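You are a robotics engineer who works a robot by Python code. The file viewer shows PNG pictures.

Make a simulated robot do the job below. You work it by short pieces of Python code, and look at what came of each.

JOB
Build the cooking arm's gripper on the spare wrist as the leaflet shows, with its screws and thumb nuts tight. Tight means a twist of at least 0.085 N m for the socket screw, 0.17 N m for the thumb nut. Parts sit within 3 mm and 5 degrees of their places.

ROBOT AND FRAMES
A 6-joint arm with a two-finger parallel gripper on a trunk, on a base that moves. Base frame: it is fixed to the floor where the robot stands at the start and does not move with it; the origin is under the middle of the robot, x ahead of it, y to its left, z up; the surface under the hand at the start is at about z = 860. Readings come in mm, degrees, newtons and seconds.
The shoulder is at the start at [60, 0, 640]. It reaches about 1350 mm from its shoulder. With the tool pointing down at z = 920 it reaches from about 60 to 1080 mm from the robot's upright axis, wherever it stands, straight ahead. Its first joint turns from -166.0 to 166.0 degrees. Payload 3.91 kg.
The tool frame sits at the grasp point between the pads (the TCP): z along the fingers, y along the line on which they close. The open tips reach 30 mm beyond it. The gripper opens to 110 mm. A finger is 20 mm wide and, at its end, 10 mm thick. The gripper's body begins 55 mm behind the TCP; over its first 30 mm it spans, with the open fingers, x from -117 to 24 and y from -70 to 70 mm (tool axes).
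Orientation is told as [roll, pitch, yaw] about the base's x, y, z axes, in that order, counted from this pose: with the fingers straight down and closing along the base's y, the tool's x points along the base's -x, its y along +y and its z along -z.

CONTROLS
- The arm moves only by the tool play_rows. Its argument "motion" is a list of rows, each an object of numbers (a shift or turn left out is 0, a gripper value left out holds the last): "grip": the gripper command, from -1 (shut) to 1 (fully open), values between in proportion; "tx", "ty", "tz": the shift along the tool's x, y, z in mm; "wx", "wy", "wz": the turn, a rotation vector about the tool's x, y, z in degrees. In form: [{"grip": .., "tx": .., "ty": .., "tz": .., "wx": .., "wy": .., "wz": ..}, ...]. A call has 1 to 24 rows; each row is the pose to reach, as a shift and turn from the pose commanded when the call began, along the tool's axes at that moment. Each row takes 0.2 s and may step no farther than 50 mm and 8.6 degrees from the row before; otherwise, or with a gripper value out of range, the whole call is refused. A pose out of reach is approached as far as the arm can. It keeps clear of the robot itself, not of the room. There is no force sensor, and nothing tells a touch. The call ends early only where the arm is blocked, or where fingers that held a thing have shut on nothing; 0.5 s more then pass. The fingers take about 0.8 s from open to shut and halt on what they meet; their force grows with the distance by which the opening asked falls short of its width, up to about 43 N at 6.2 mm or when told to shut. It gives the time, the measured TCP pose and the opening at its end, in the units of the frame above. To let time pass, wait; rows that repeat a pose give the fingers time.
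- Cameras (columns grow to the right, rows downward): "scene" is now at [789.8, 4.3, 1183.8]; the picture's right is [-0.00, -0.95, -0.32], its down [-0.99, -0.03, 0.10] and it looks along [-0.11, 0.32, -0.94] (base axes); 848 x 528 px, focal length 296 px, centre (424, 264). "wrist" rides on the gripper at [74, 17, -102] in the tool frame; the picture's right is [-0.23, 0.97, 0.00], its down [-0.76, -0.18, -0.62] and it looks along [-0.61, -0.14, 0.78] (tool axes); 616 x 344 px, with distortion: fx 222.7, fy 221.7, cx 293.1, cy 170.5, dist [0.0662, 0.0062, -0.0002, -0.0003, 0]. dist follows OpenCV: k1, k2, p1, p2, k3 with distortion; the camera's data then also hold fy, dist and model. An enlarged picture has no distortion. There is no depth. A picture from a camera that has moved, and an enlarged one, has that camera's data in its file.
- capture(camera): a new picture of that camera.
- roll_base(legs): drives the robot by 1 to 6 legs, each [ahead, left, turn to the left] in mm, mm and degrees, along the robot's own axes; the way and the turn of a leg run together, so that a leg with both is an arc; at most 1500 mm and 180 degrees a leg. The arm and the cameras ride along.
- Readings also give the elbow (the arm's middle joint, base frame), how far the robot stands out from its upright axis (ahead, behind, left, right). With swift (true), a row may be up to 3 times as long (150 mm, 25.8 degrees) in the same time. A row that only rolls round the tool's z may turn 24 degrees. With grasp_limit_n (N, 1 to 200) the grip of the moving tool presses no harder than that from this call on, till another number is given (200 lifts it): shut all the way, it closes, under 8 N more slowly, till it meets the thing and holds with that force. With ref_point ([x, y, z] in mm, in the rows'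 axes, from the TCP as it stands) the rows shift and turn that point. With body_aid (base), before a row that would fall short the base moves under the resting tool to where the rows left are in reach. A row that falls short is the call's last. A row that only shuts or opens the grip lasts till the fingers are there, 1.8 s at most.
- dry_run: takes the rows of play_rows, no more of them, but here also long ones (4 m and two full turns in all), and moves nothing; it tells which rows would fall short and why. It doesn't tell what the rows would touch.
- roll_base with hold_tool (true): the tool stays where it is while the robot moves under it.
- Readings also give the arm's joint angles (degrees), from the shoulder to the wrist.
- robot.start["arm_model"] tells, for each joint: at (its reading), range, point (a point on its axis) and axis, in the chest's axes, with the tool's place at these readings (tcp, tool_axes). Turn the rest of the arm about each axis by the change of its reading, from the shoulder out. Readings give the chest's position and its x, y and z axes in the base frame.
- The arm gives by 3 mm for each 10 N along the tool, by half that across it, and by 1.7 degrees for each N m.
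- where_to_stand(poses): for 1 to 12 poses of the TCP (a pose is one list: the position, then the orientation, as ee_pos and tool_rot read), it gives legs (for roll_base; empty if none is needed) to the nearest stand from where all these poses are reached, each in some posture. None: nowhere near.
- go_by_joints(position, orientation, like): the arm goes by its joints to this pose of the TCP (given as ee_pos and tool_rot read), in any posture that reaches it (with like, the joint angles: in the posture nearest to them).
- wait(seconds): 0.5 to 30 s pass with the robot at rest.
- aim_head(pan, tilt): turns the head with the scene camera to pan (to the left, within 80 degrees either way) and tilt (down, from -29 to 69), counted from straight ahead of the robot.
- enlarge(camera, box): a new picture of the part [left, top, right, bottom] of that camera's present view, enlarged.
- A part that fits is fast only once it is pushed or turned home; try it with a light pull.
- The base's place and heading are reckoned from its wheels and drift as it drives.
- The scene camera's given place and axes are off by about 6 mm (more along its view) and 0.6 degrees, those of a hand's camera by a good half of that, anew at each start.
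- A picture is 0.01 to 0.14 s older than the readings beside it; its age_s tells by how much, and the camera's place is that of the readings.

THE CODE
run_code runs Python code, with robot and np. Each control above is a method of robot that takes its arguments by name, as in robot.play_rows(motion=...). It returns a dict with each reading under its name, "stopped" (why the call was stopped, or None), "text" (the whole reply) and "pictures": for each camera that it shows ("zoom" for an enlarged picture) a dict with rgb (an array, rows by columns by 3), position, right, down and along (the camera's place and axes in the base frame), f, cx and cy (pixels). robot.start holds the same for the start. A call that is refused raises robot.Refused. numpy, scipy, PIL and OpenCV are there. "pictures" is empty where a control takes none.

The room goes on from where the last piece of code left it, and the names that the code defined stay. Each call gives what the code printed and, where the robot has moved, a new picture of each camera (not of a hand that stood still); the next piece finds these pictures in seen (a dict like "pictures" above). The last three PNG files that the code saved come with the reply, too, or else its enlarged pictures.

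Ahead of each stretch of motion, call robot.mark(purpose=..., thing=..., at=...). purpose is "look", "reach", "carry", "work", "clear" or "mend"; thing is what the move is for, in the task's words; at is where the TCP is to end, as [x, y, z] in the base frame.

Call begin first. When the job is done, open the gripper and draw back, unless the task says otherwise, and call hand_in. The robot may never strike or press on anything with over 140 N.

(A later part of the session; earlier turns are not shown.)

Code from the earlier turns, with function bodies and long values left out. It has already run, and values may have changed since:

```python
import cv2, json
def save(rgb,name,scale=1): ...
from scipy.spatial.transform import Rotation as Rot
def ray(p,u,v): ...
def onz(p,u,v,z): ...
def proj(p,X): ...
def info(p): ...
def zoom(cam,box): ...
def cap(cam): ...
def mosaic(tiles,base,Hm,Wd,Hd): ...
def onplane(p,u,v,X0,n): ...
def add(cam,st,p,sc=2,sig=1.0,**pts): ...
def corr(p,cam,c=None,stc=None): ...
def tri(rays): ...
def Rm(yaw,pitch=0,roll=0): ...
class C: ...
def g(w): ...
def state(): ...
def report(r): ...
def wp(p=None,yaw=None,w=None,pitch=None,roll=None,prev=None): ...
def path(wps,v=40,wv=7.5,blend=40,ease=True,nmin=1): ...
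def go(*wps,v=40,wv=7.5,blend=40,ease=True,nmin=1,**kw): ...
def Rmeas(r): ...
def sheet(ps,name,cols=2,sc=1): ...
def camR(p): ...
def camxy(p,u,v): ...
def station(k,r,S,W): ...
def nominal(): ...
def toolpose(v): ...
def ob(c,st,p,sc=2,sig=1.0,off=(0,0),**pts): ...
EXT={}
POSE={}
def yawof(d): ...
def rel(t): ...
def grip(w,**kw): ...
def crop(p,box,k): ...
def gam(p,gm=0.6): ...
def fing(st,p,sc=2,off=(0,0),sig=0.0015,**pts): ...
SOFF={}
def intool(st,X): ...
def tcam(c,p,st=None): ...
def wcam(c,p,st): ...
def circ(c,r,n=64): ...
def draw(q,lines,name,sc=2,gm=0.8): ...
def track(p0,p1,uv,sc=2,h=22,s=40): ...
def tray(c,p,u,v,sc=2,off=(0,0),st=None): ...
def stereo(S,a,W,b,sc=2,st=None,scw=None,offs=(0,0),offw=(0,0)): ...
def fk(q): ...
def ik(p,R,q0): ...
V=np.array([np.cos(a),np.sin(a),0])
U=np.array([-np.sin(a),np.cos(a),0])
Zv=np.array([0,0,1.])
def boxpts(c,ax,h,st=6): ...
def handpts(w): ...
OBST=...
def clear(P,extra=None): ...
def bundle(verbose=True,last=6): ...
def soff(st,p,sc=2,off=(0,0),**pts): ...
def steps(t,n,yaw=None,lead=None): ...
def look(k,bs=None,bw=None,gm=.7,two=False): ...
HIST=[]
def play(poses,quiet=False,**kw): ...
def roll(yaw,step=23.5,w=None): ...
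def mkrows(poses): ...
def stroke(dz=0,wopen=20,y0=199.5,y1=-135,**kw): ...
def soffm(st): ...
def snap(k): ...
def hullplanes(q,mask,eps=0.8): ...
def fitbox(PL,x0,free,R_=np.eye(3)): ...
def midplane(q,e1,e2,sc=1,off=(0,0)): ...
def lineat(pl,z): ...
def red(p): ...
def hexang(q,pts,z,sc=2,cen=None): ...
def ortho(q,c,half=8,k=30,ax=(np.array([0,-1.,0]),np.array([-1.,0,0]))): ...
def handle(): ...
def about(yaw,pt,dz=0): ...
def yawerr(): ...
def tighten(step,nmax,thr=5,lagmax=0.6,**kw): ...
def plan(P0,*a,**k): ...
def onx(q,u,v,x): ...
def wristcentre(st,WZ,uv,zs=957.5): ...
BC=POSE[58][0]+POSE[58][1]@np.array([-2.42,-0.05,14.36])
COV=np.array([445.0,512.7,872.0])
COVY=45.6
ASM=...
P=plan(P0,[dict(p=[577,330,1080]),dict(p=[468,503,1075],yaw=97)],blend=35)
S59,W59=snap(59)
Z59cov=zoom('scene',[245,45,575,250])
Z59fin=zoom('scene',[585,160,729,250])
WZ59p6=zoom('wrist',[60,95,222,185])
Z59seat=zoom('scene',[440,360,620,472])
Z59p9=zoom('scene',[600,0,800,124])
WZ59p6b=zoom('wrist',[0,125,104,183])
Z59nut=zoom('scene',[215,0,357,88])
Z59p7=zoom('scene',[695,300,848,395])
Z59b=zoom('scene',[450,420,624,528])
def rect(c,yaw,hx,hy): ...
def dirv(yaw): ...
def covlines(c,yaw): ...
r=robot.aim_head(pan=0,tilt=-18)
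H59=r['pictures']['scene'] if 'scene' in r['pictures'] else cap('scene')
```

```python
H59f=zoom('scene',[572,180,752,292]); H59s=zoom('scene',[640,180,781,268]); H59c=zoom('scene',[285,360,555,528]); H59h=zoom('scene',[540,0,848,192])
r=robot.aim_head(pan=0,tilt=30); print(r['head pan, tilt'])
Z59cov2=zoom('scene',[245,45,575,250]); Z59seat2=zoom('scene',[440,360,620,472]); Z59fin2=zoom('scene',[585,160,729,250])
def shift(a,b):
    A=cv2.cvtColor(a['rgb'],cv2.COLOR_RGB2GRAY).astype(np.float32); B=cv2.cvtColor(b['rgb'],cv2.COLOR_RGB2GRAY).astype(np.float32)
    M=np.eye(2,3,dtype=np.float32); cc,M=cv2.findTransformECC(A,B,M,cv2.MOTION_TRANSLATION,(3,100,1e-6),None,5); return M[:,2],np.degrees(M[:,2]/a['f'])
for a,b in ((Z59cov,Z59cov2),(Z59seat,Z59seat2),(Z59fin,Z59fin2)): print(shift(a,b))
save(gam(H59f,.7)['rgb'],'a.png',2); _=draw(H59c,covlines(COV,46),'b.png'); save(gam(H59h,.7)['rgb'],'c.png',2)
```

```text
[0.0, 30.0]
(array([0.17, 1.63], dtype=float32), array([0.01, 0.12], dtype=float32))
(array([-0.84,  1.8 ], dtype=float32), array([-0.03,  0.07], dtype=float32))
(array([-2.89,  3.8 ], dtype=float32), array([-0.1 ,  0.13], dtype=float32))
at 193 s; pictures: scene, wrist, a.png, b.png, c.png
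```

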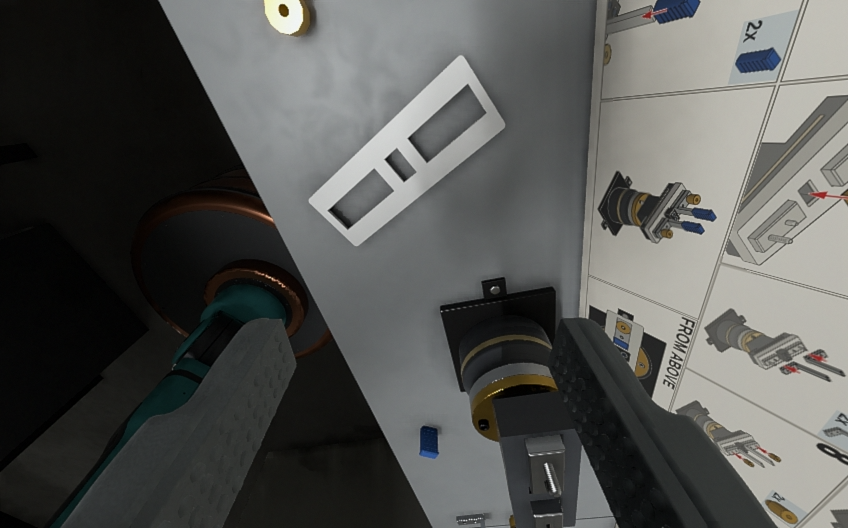

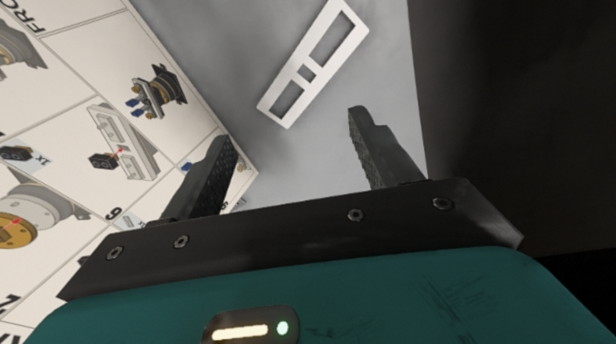

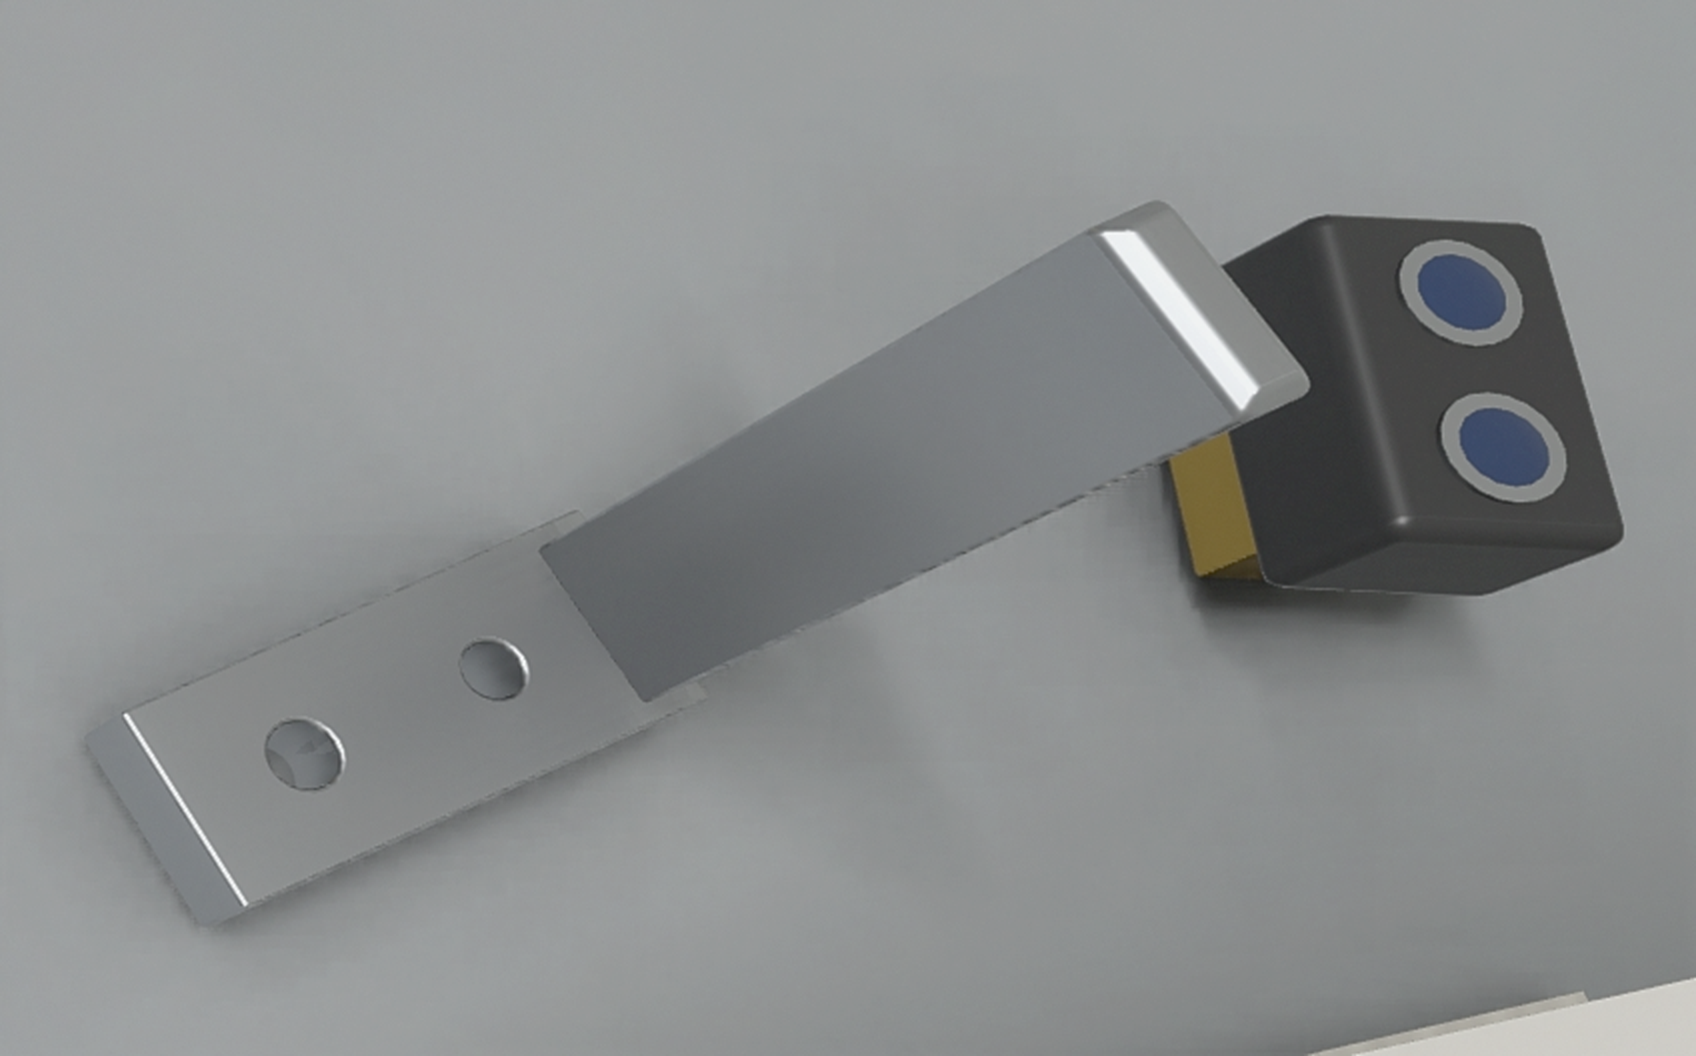

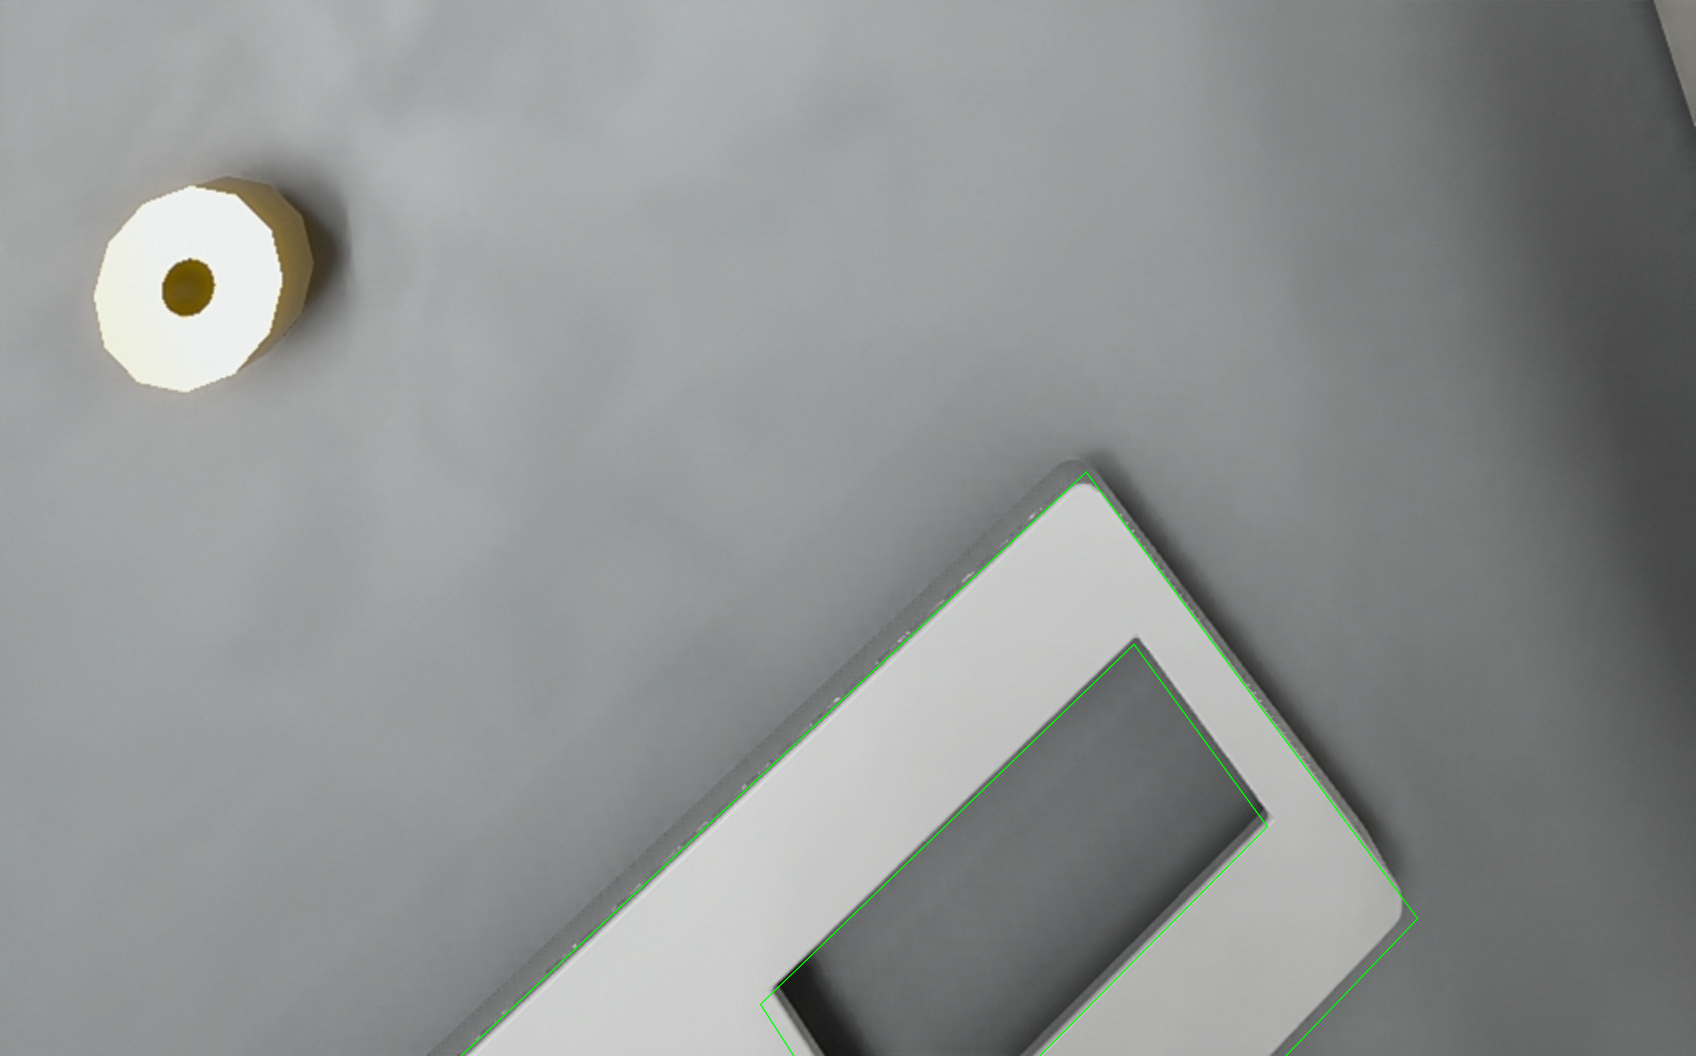

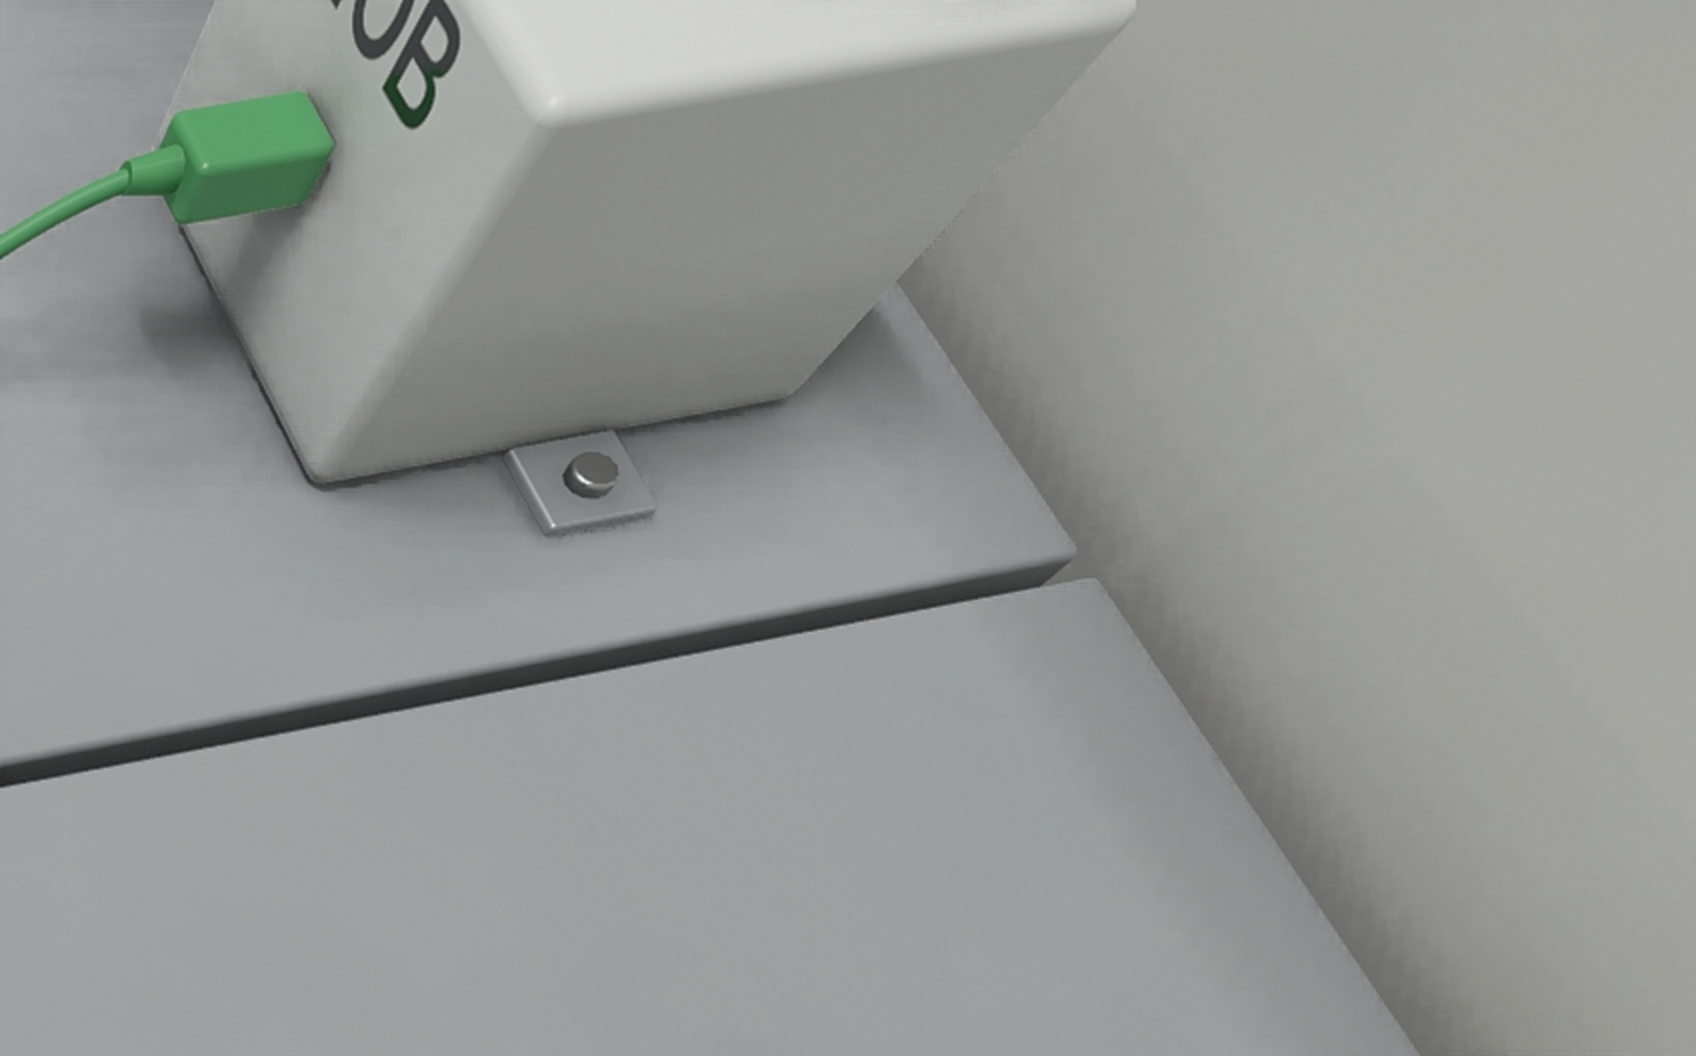

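```python
EXT_OLD=dict(EXT)
o,R=EXT['s']; piv=o-90*R[:,2]; dR=Rot.from_rotvec(np.radians(0.086)*R[:,0]).as_matrix()
EXT_NEW=dict(EXT); EXT_NEW['s']=(piv+dR@(o-piv),dR@R)
def tcam(c,p,st=None):
    q=dict(p); o,R=(EXT_OLD if (st is not None and st<=59) else EXT_NEW)[c]
    if c=='s' and st in SOFF: o=o+SOFF[st]
    q.update(position=o,right=R[:,0],down=R[:,1],along=R[:,2]); return q
POSE[59.5]=POSE[59]; SOFF[59.5]=SOFF[59]
print(proj(wcam('s',Z59cov,59.5),COV[None])-proj(wcam('s',Z59cov,59),COV[None]))
uvc=lambda X:np.array([X@U,X@V,X[2]]).round(1)
def vert(q,b,t,sc=2,z0=860):
    B=onz(q,b[0]/sc,b[1]/sc,z0); X,e=tri([(B,Zv),ray(q,t[0]/sc,t[1]/sc)]); return B,X,e
for n,(u,v,z) in dict(f2a=(85,738,860),f2b=(203,926,860),h1=(305,754,868),h2=(494,668,868),bl=(540,548,868),br=(645,703,868),fl=(578,510,868),fr=(708,699,868),plug=(1198,577,860),leafbase=(1584,992,862)).items():
    X=onz(H59f,u/2,v/2,z); print(n,X,uvc(X))
print('foot h',vert(H59f,(203,926),(245,906)))
print('blade',vert(H59f,(645,703),(1240,416),z0=868))
for n,(u,v) in dict(leafcorner=(1080,663),tabFL=(438,410),tabBL=(1477,211),tabB=(1688,522)).items(): print(n,uvc(onz(H59,u/2,v/2,860)))
for b,t in (((318,488),(545,115)),((790,398),(1132,15))): B,X,e=vert(H59h,b,t); print('hub',uvc(B),uvc(X),e)
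for z in (888,892,896):
    a=onz(H59f,1461/2,292/2,z); b=onz(H59f,1504/2,447/2,z); print(z,(a+b)/2,uvc((a+b)/2),np.linalg.norm(a-b),np.degrees(np.arctan2(*(a-b)[1::-1])), [uvc(onz(H59f,u/2,v/2,z)) for u,v in ((1320,214),(1537,224),(1626,540),(1400,535))])
print({k:(uvc(v.min(0)*0+np.array([0,0,v[:,2].max()])),(v@U).min().round(),(v@U).max().round(),(v@V).min().round(),(v@V).max().round()) for k,v in OBST.items()})
```

```text
[[0.03 1.71]]
f2a [583.04 748.97 860.  ] [511.4 799.6 860. ]
f2b [593.77 730.69 860.  ] [490.6 803.6 860. ]
h1 [600.01 746.66 868.  ] [503.5 814.8 868. ]
h2 [618.89 758.   868.  ] [507.9 836.4 868. ]
bl [624.46 771.52 868.  ] [518.8 846.2 868. ]
br [633.17 756.14 868.  ] [501.4 849.3 868. ]
fl [628.57 776.17 868.  ] [521.8 851.6 868. ]
fr [639.3  757.33 868.  ] [500.5 855.4 868. ]
plug [696.2  780.77 860.  ] [503.6 916.9 860. ]
leafbase [724.29 739.98 862.  ] [455.8 929.8 862. ]
foot h (array([593.77, 730.69, 860.  ]), array([593.78, 730.67, 867.34]), [0.016325393560428936, 0.016325393560555342])
blade (array([633.17, 756.14, 868.  ]), array([633.25, 756.02, 932.39]), [0.14274983642202324, 0.14274983642205774])
leafcorner [455.3 739.4 860. ]
tabFL [642.2 465.8 860. ]
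tabBL [ 646.1 1042.4  860. ]
tabB [ 456.3 1039.7  860. ]
hub [703.6 896.  860. ] [704.2 895.5 931.6] [0.7439781280871492, 0.7439781280871515]
hub [ 705.6 1005.3  860. ] [ 705.7 1005.2  931.8] [0.13977831732586274, 0.1397783173257519]
888 [699.54 790.69 888.  ] [511.8 923.4 888. ] 16.063685268256993 93.28494550884636 [array([530. , 916.8, 888. ]), array([524.6, 936.4, 888. ]), array([493.3, 927.1, 888. ]), array([498.1, 907.2, 888. ])]
892 [695.27 788.13 892.  ] [510.8 918.5 892. ] 15.791188486776893 93.28494550884639 [array([528.7, 912.1, 892. ]), array([523.4, 931.3, 892. ]), array([492.6, 922.1, 892. ]), array([497.4, 902.6, 892. ])]
896 [691.   785.56 896.  ] [509.8 913.6 896. ] 15.51869170529679 93.28494550884642 [array([527.4, 907.3, 896. ]), array([522.2, 926.2, 896. ]), array([491.9, 917.2, 896. ]), array([496.6, 898. , 896. ])]
{'leaflet': (array([   0. ,    0. , 1126.3]), np.float64(34.0), np.float64(454.0), np.float64(737.0), np.float64(888.0)), 'card2': (array([   0. ,    0. , 1126.3]), np.float64(-868.0), np.float64(-448.0), np.float64(835.0), np.float64(987.0)), 'wall': (array([   0.,    0., 1350.]), np.float64(-430.0), np.float64(770.0), np.float64(1038.0), np.float64(1040.0)), 'key': (array([  0.,   0., 986.]), np.float64(-194.0), np.float64(-172.0), np.float64(777.0), np.float64(867.0))}
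at 193 s; pictures: none, as the robot has not moved
```

```python
for h in HIST:
    if h[3][2]<925: print(h[2],h[1][-1].round(1),h[3],h[6])
OBST['asm']=ASM
P=path([dict(p=[446.5,513,930],yaw=46,w=78),dict(p=[446.5,513,910])],blend=25,wv=8.2)
clear(P); print(P.round(0))
```

```text
rows 9 clearance {'leaflet': (96, 8), 'asm': (62, 6)}
[[ 467.  504. 1067.   94.    0.    0.   78.]
 [ 464.  505. 1050.   88.    0.    0.   78.]
 [ 461.  506. 1028.   81.    0.    0.   78.]
 [ 458.  508. 1007.   73.    0.    0.   78.]
 [ 455.  509.  986.   66.    0.    0.   78.]
 [ 452.  511.  965.   58.    0.    0.   78.]
 [ 448.  512.  943.   51.    0.    0.   78.]
 [ 447.  513.  922.   46.    0.    0.   78.]
 [ 446.  513.  910.   46.    0.    0.   78.]]
at 193 s; pictures: none, as the robot has not moved
```

```python
print({k:POSE[k][0].round(1) for k in POSE if POSE[k][0][2]<935})
robot.mark(purpose='reach',thing='cover',at=[445,513,892])
play(P)
Z,WZ=look(60,[174,150,674,461],[150,40,450,208],two=True)
```

```text
{5: array([886.8, -36.8, 901.3]), 53: array([651.3,  -9.5, 930.7])}
t 195.7 cmd [446.5 513.  910. ] [ 0.  0. 46.] | meas [442.0, 512.3, 910.9] [0.0, 0.0, 46.2] d [-4.5 -0.7  0.9] grip 78.0 j7 7.1 stopped None
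st 60 pose [442.75 512.45 911.2 ] pose-cmd [-3.75 -0.55  1.2 ] rot-cmd [0.07 0.   0.2 ] joints [-53.3, 5.0, 0.0, 101.1, 0.0, 73.6, 7.1]
at 196 s; pictures: scene, wrist, a.png, b.png
```

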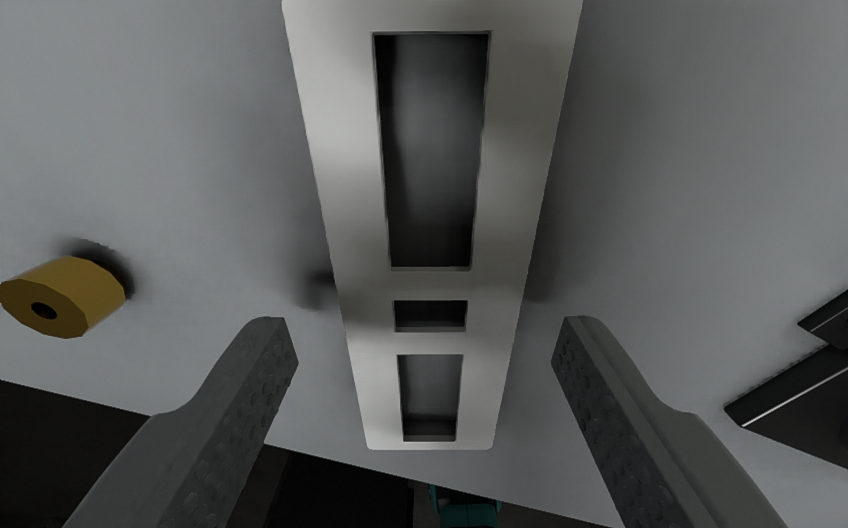

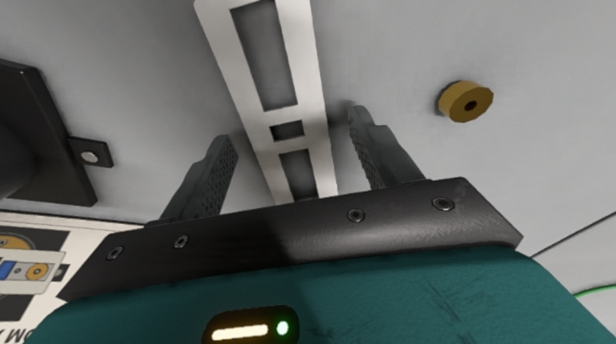

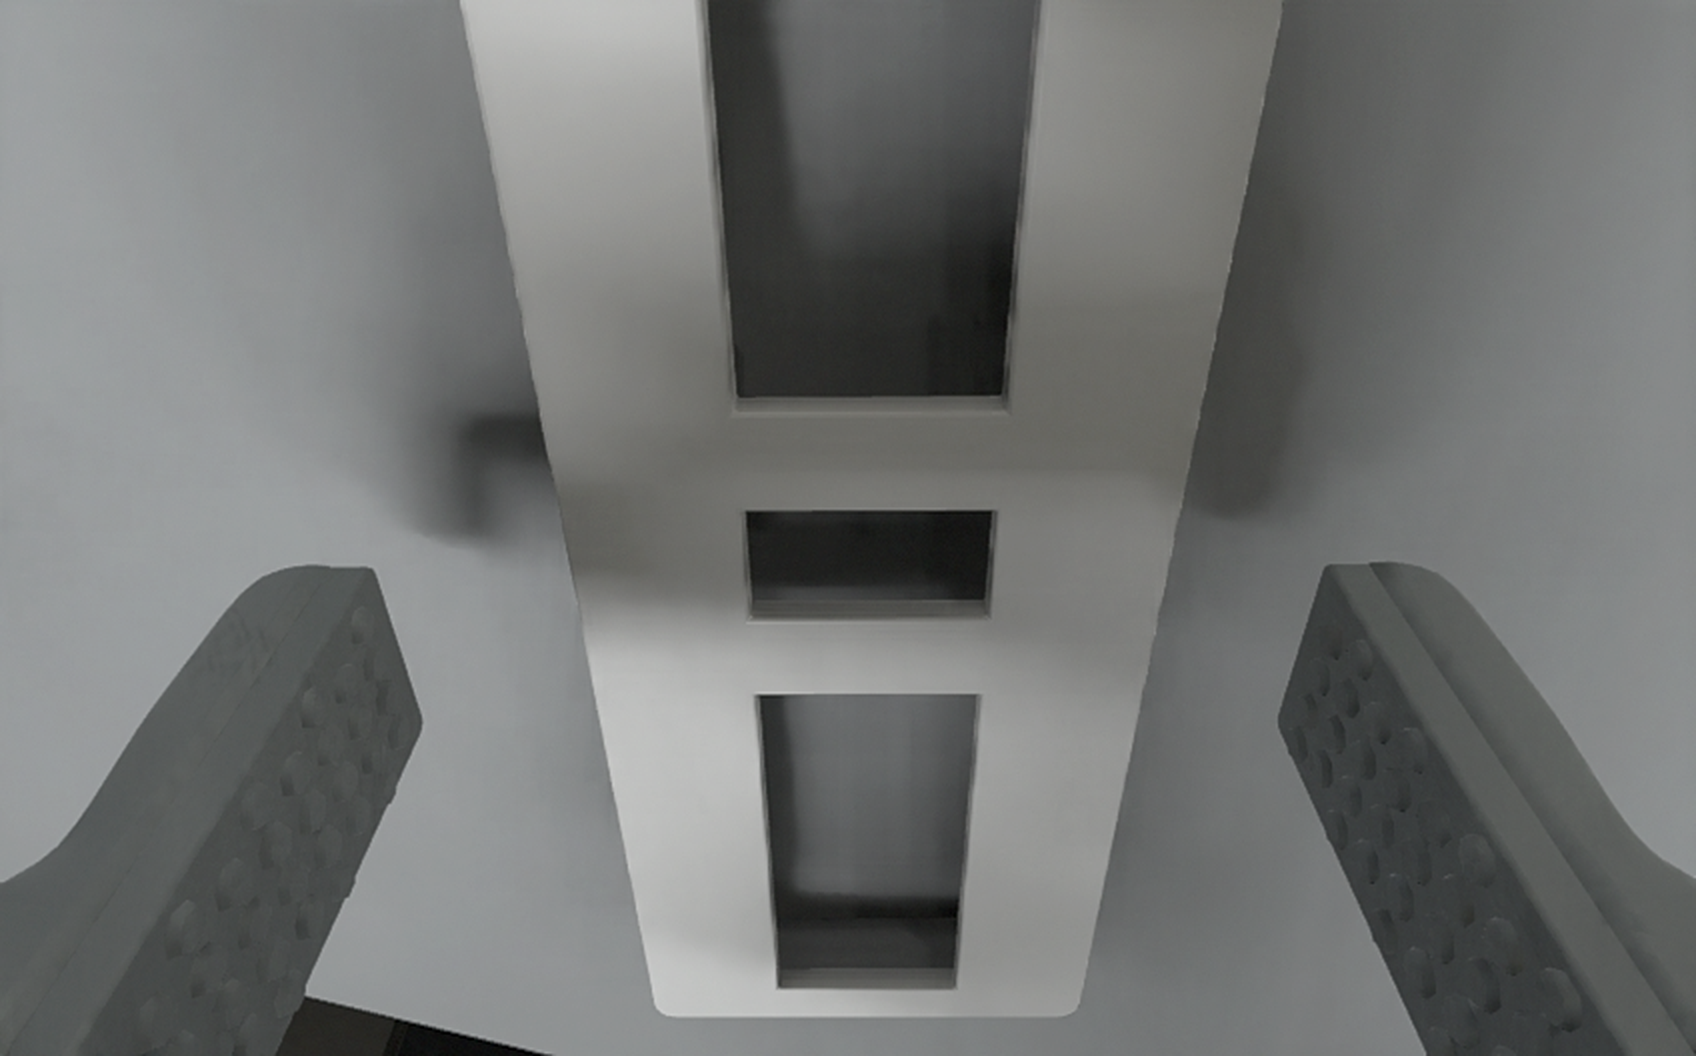

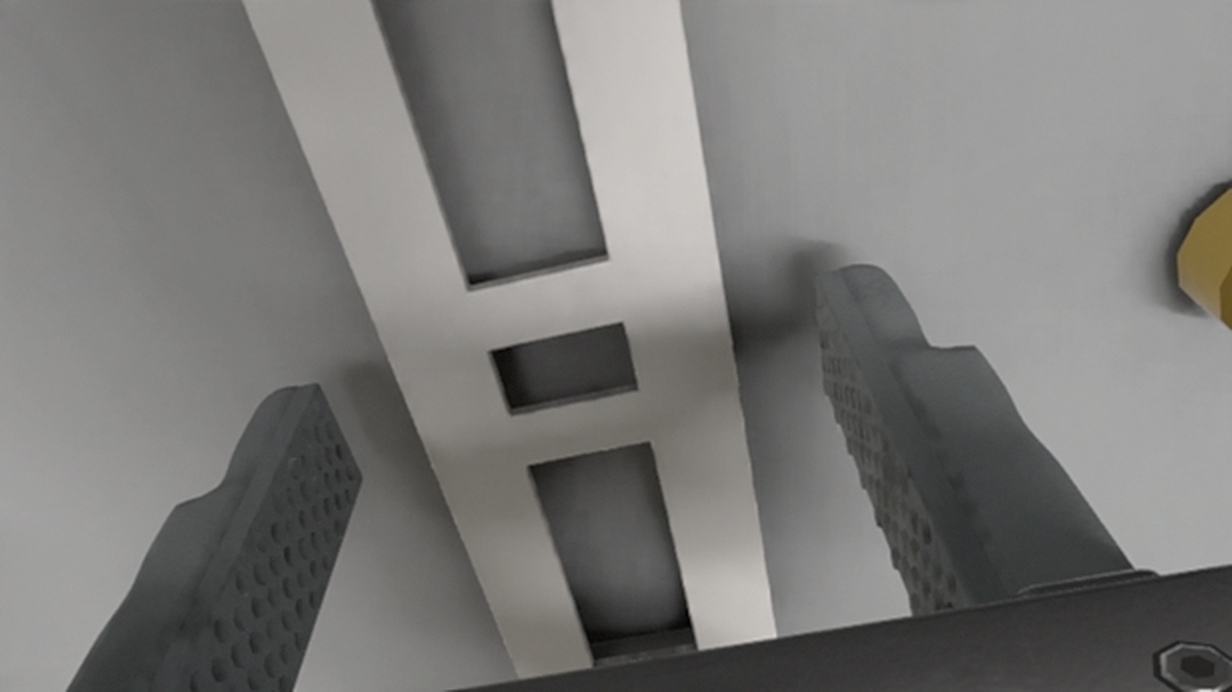

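```python
Z60,WZ60=Z,WZ
X=np.array([stereo(Z,a,WZ,b,st=60) for a,b in (((741,509),(639,390)),((998,510),(510,416)),((749,621),(623,322)),((991,619),(488,351)),((732,416),(651,441)),((1011,414),(527,466)),((754,694),(609,260)),((982,695),(470,293)),((1325,565),(362,478)),((1278,722),(317,384)))])
print(X); print(X[:8].mean(0), POSE[60][0]+POSE[60][1]@X[:8,:3].mean(0))
Z60n=zoom('scene',[0,245,160,345]); WZ60n=zoom('wrist',[415,72,519,130]); sheet([gam(Z60n,.7),gam(WZ60n,.7)],'a.png')
```

```text
[[ -8.67   9.7   38.83   0.07]
 [ -8.58 -13.68  38.71   0.36]
 [  4.69   9.66  38.28   0.03]
 [  4.59 -13.8   38.42   0.55]
 [-19.1    9.81  38.32   0.09]
 [-19.29 -13.74  38.27   0.84]
 [ 15.34   9.7   38.69   0.1 ]
 [ 15.16 -13.59  38.38   0.52]
 [ -9.65 -39.89  29.72   0.15]
 [  9.37 -40.06  29.74   0.17]]
[-1.98 -1.99 38.49  0.32] [445.56 512.55 872.71]
a.png cell 900 600
at 196 s; pictures: a.png
```

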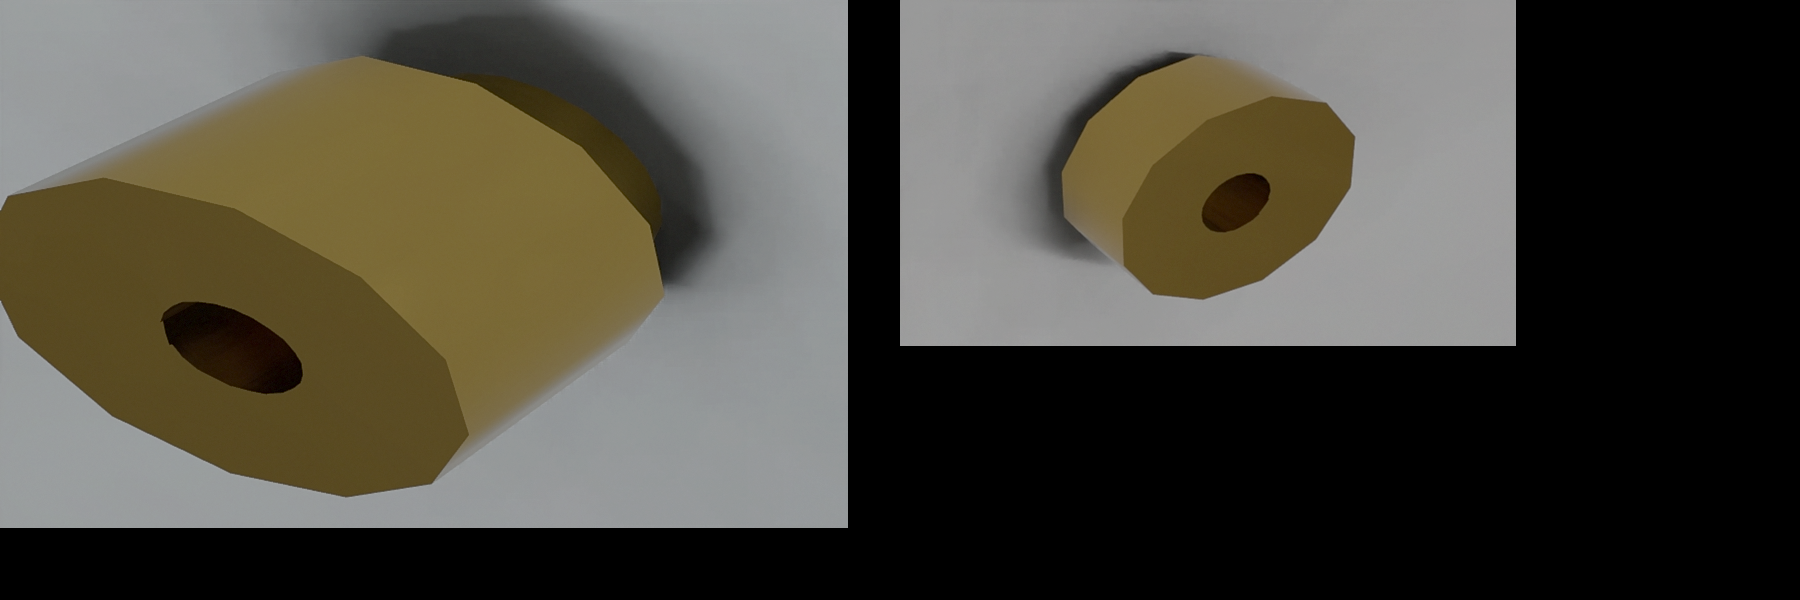

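```python
play(steps([-1.3,-1.3,18.5],3)+[wp(p=rel([-1.3,-1.3,18.5]),w=0)],grasp_limit_n=200)
Z,WZ=look(61,[174,150,674,461],[150,40,450,208],two=True)
```

```text
t 197.6 cmd [448.34 513.03 891.5 ] [ 0.  0. 46.] | meas [446.4, 512.0, 892.8] [-0.1, 0.2, 46.1] d [-1.94 -1.03  1.3 ] grip 56.6 j7 6.9 stopped None
st 61 pose [446.42 513.22 892.43] pose-cmd [-1.92  0.19  0.93] rot-cmd [-0.1   0.12  0.14] joints [-53.1, 5.7, 0.0, 102.3, 0.0, 72.0, 6.9]
at 198 s; pictures: scene, wrist, a.png, b.png
```

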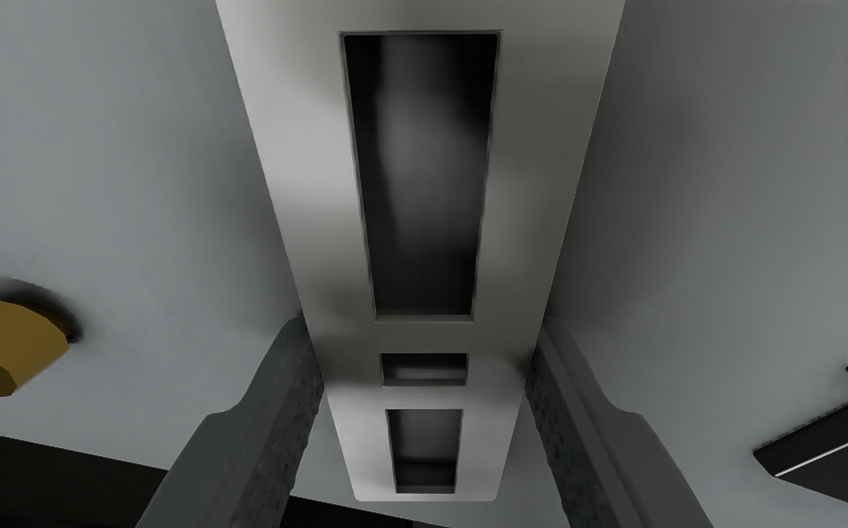

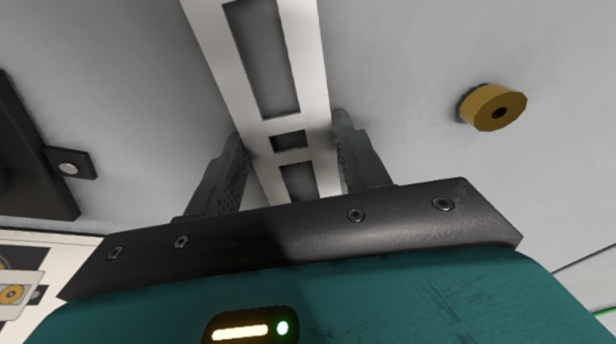

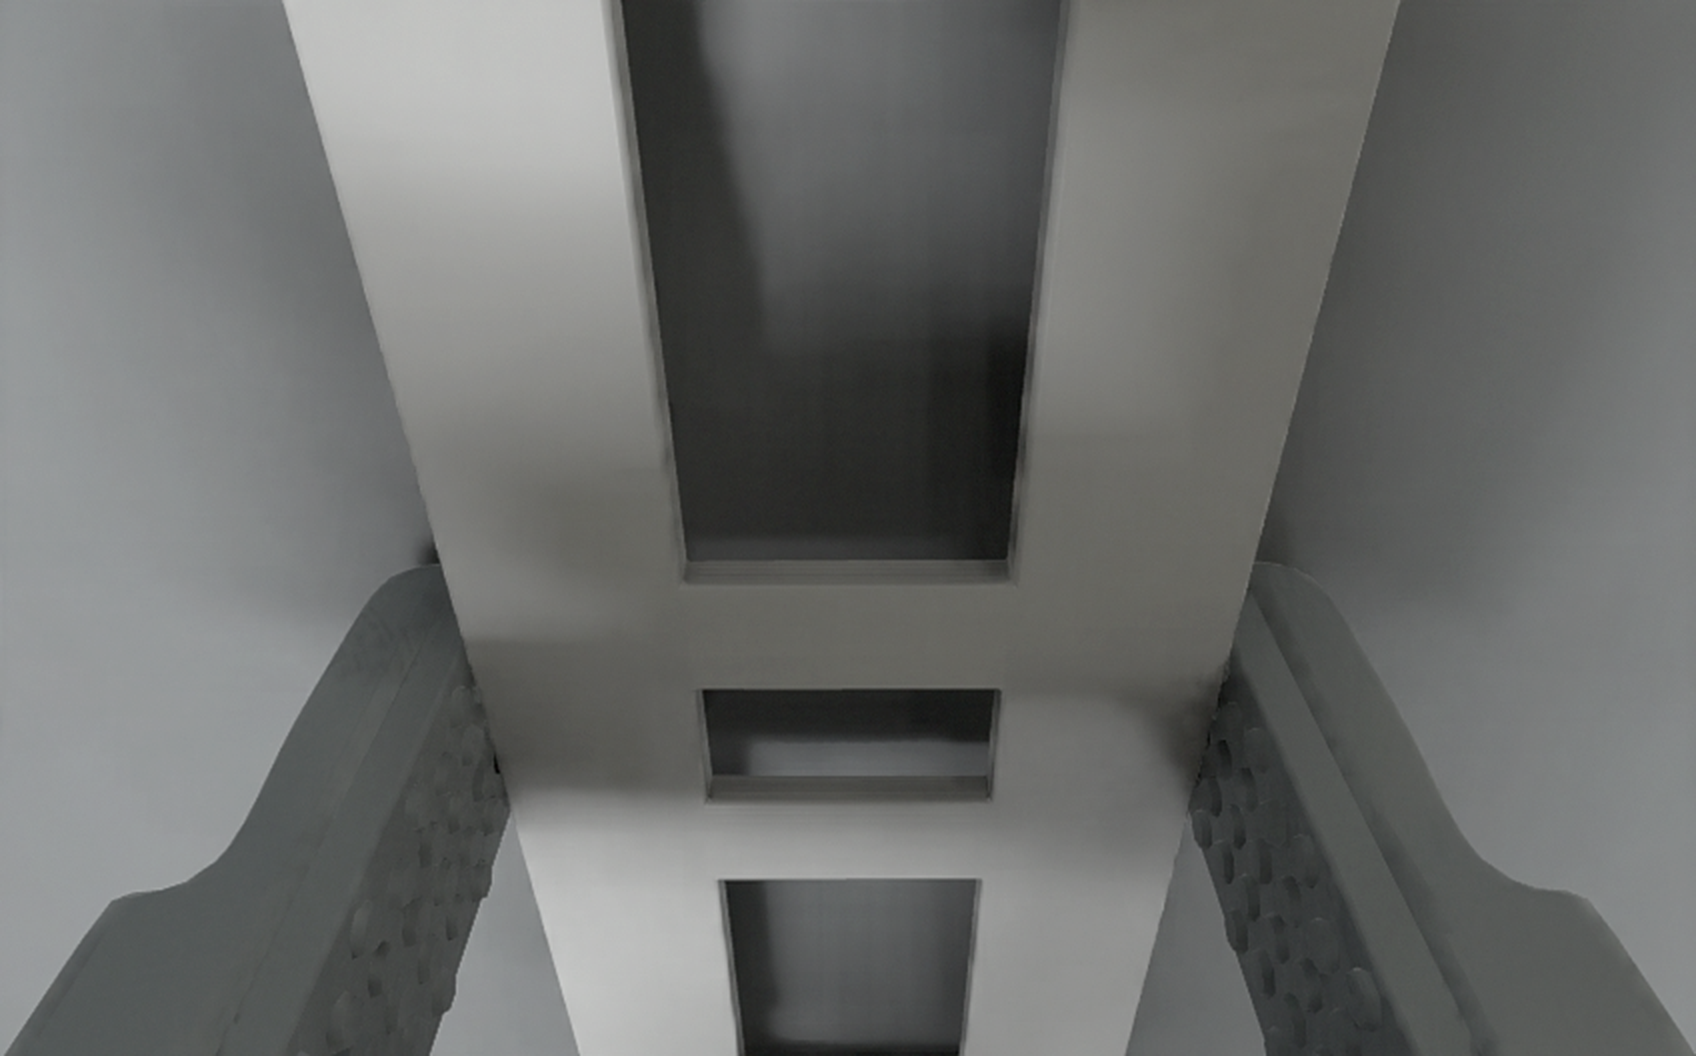

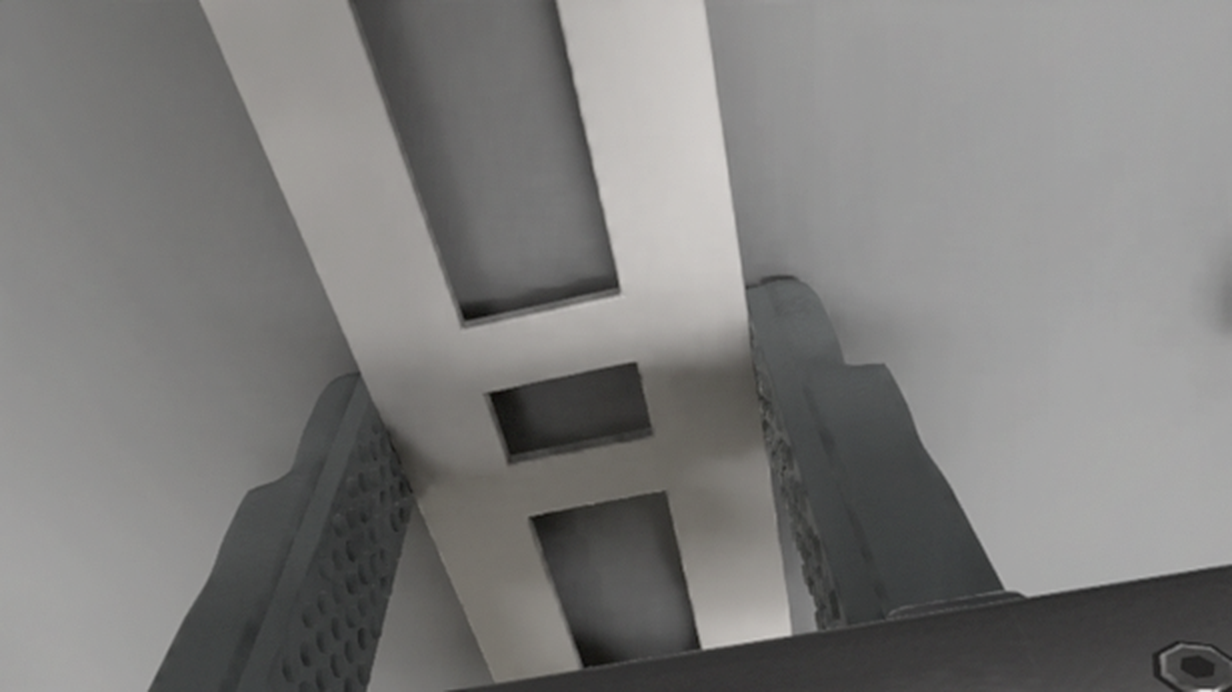

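```python
Z61,WZ61=Z,WZ
X=np.array([stereo(Z,a,WZ,b,st=61) for a,b in (((695,688),(654,435)),((1003,689),(507,465)),((705,803),(638,362)),((994,802),(484,393)),((679,586),(667,490)),((1019,585),(528,517)),((718,879),(622,294)),((983,878),(463,328)))])
cC=X[:,:3].mean(0); print(X,cC)
tgt=np.array([*BC[:2],1048])-np.append((Rm(109.7)@cC)[:2],0)+[2,-1.3,0]; print(tgt)
covpts=boxpts(cC+[0,0,6],np.eye(3),[80,29,6])
P=path([dict(p=[452,508,985],yaw=52),dict(p=[490,455,1084],yaw=78),dict(p=[*tgt[:2],1084],yaw=109.7),dict(p=tgt)],blend=30)
clear(P[:-2],covpts); print(P.round(0))
```

```text
[[ -6.23  11.67  19.78   0.22]
 [ -6.3  -12.    19.52   0.04]
 [  6.91  11.81  19.41   0.05]
 [  6.97 -11.98  19.55   0.45]
 [-16.83  11.84  19.47   0.15]
 [-17.02 -11.9   19.35   0.8 ]
 [ 17.68  11.6   19.66   0.18]
 [ 17.72 -11.81  19.78   0.38]] [ 0.36 -0.1  19.56]
[ 579.36  322.22 1048.  ]
rows 11 clearance {'leaflet': (59, 0), 'asm': (15, 10)}
[[ 449.  512.  907.   47.    0.    0.    0.]
 [ 450.  511.  937.   49.    0.    0.    0.]
 [ 453.  507.  974.   52.    0.    0.    0.]
 [ 461.  496. 1008.   58.    0.    0.    0.]
 [ 471.  481. 1035.   65.    0.    0.    0.]
 [ 482.  467. 1062.   72.    0.    0.    0.]
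 [ 495.  448. 1080.   79.    0.    0.    0.]
 [ 514.  420. 1084.   86.    0.    0.    0.]
 [ 534.  390. 1084.   93.    0.    0.    0.]
 [ 553.  361. 1084.  101.    0.    0.    0.]
 [ 573.  331. 1081.  108.    0.    0.    0.]
 [ 579.  322. 1061.  110.    0.    0.    0.]
 [ 579.  322. 1048.  110.    0.    0.    0.]]
at 198 s; pictures: none, as the robot has not moved
```

```python
robot.mark(purpose='carry',thing='cover',at=[577.6,323.2,1031])
play(P)
BBf=[124,20,724,394]
Z,WZ=look(62,[174,217,674,528],[150,20,450,188],two=True); Z62t=zoom('scene',[274,0,574,187]); save(gam(Z62t,.7)['rgb'],'c.png',1)
print(intool(62,BC)-cC)
```

```text
t 200.7 cmd [ 579.36  322.22 1048.  ] [  0.    0.  109.7] | meas [576.3, 322.4, 1048.8] [0.1, 0.1, 109.5] d [-3.06  0.18  0.8 ] grip 56.6 j7 -77.4 stopped None
st 62 pose [ 576.28  322.18 1048.29] pose-cmd [-3.08 -0.03  0.29] rot-cmd [-0.21  0.07 -0.23] joints [-32.1, 1.0, 0.0, 91.3, -0.2, 87.7, -77.4]
[-1.02 -1.56 20.23]
at 201 s; pictures: scene, wrist, a.png, b.png, c.png
```

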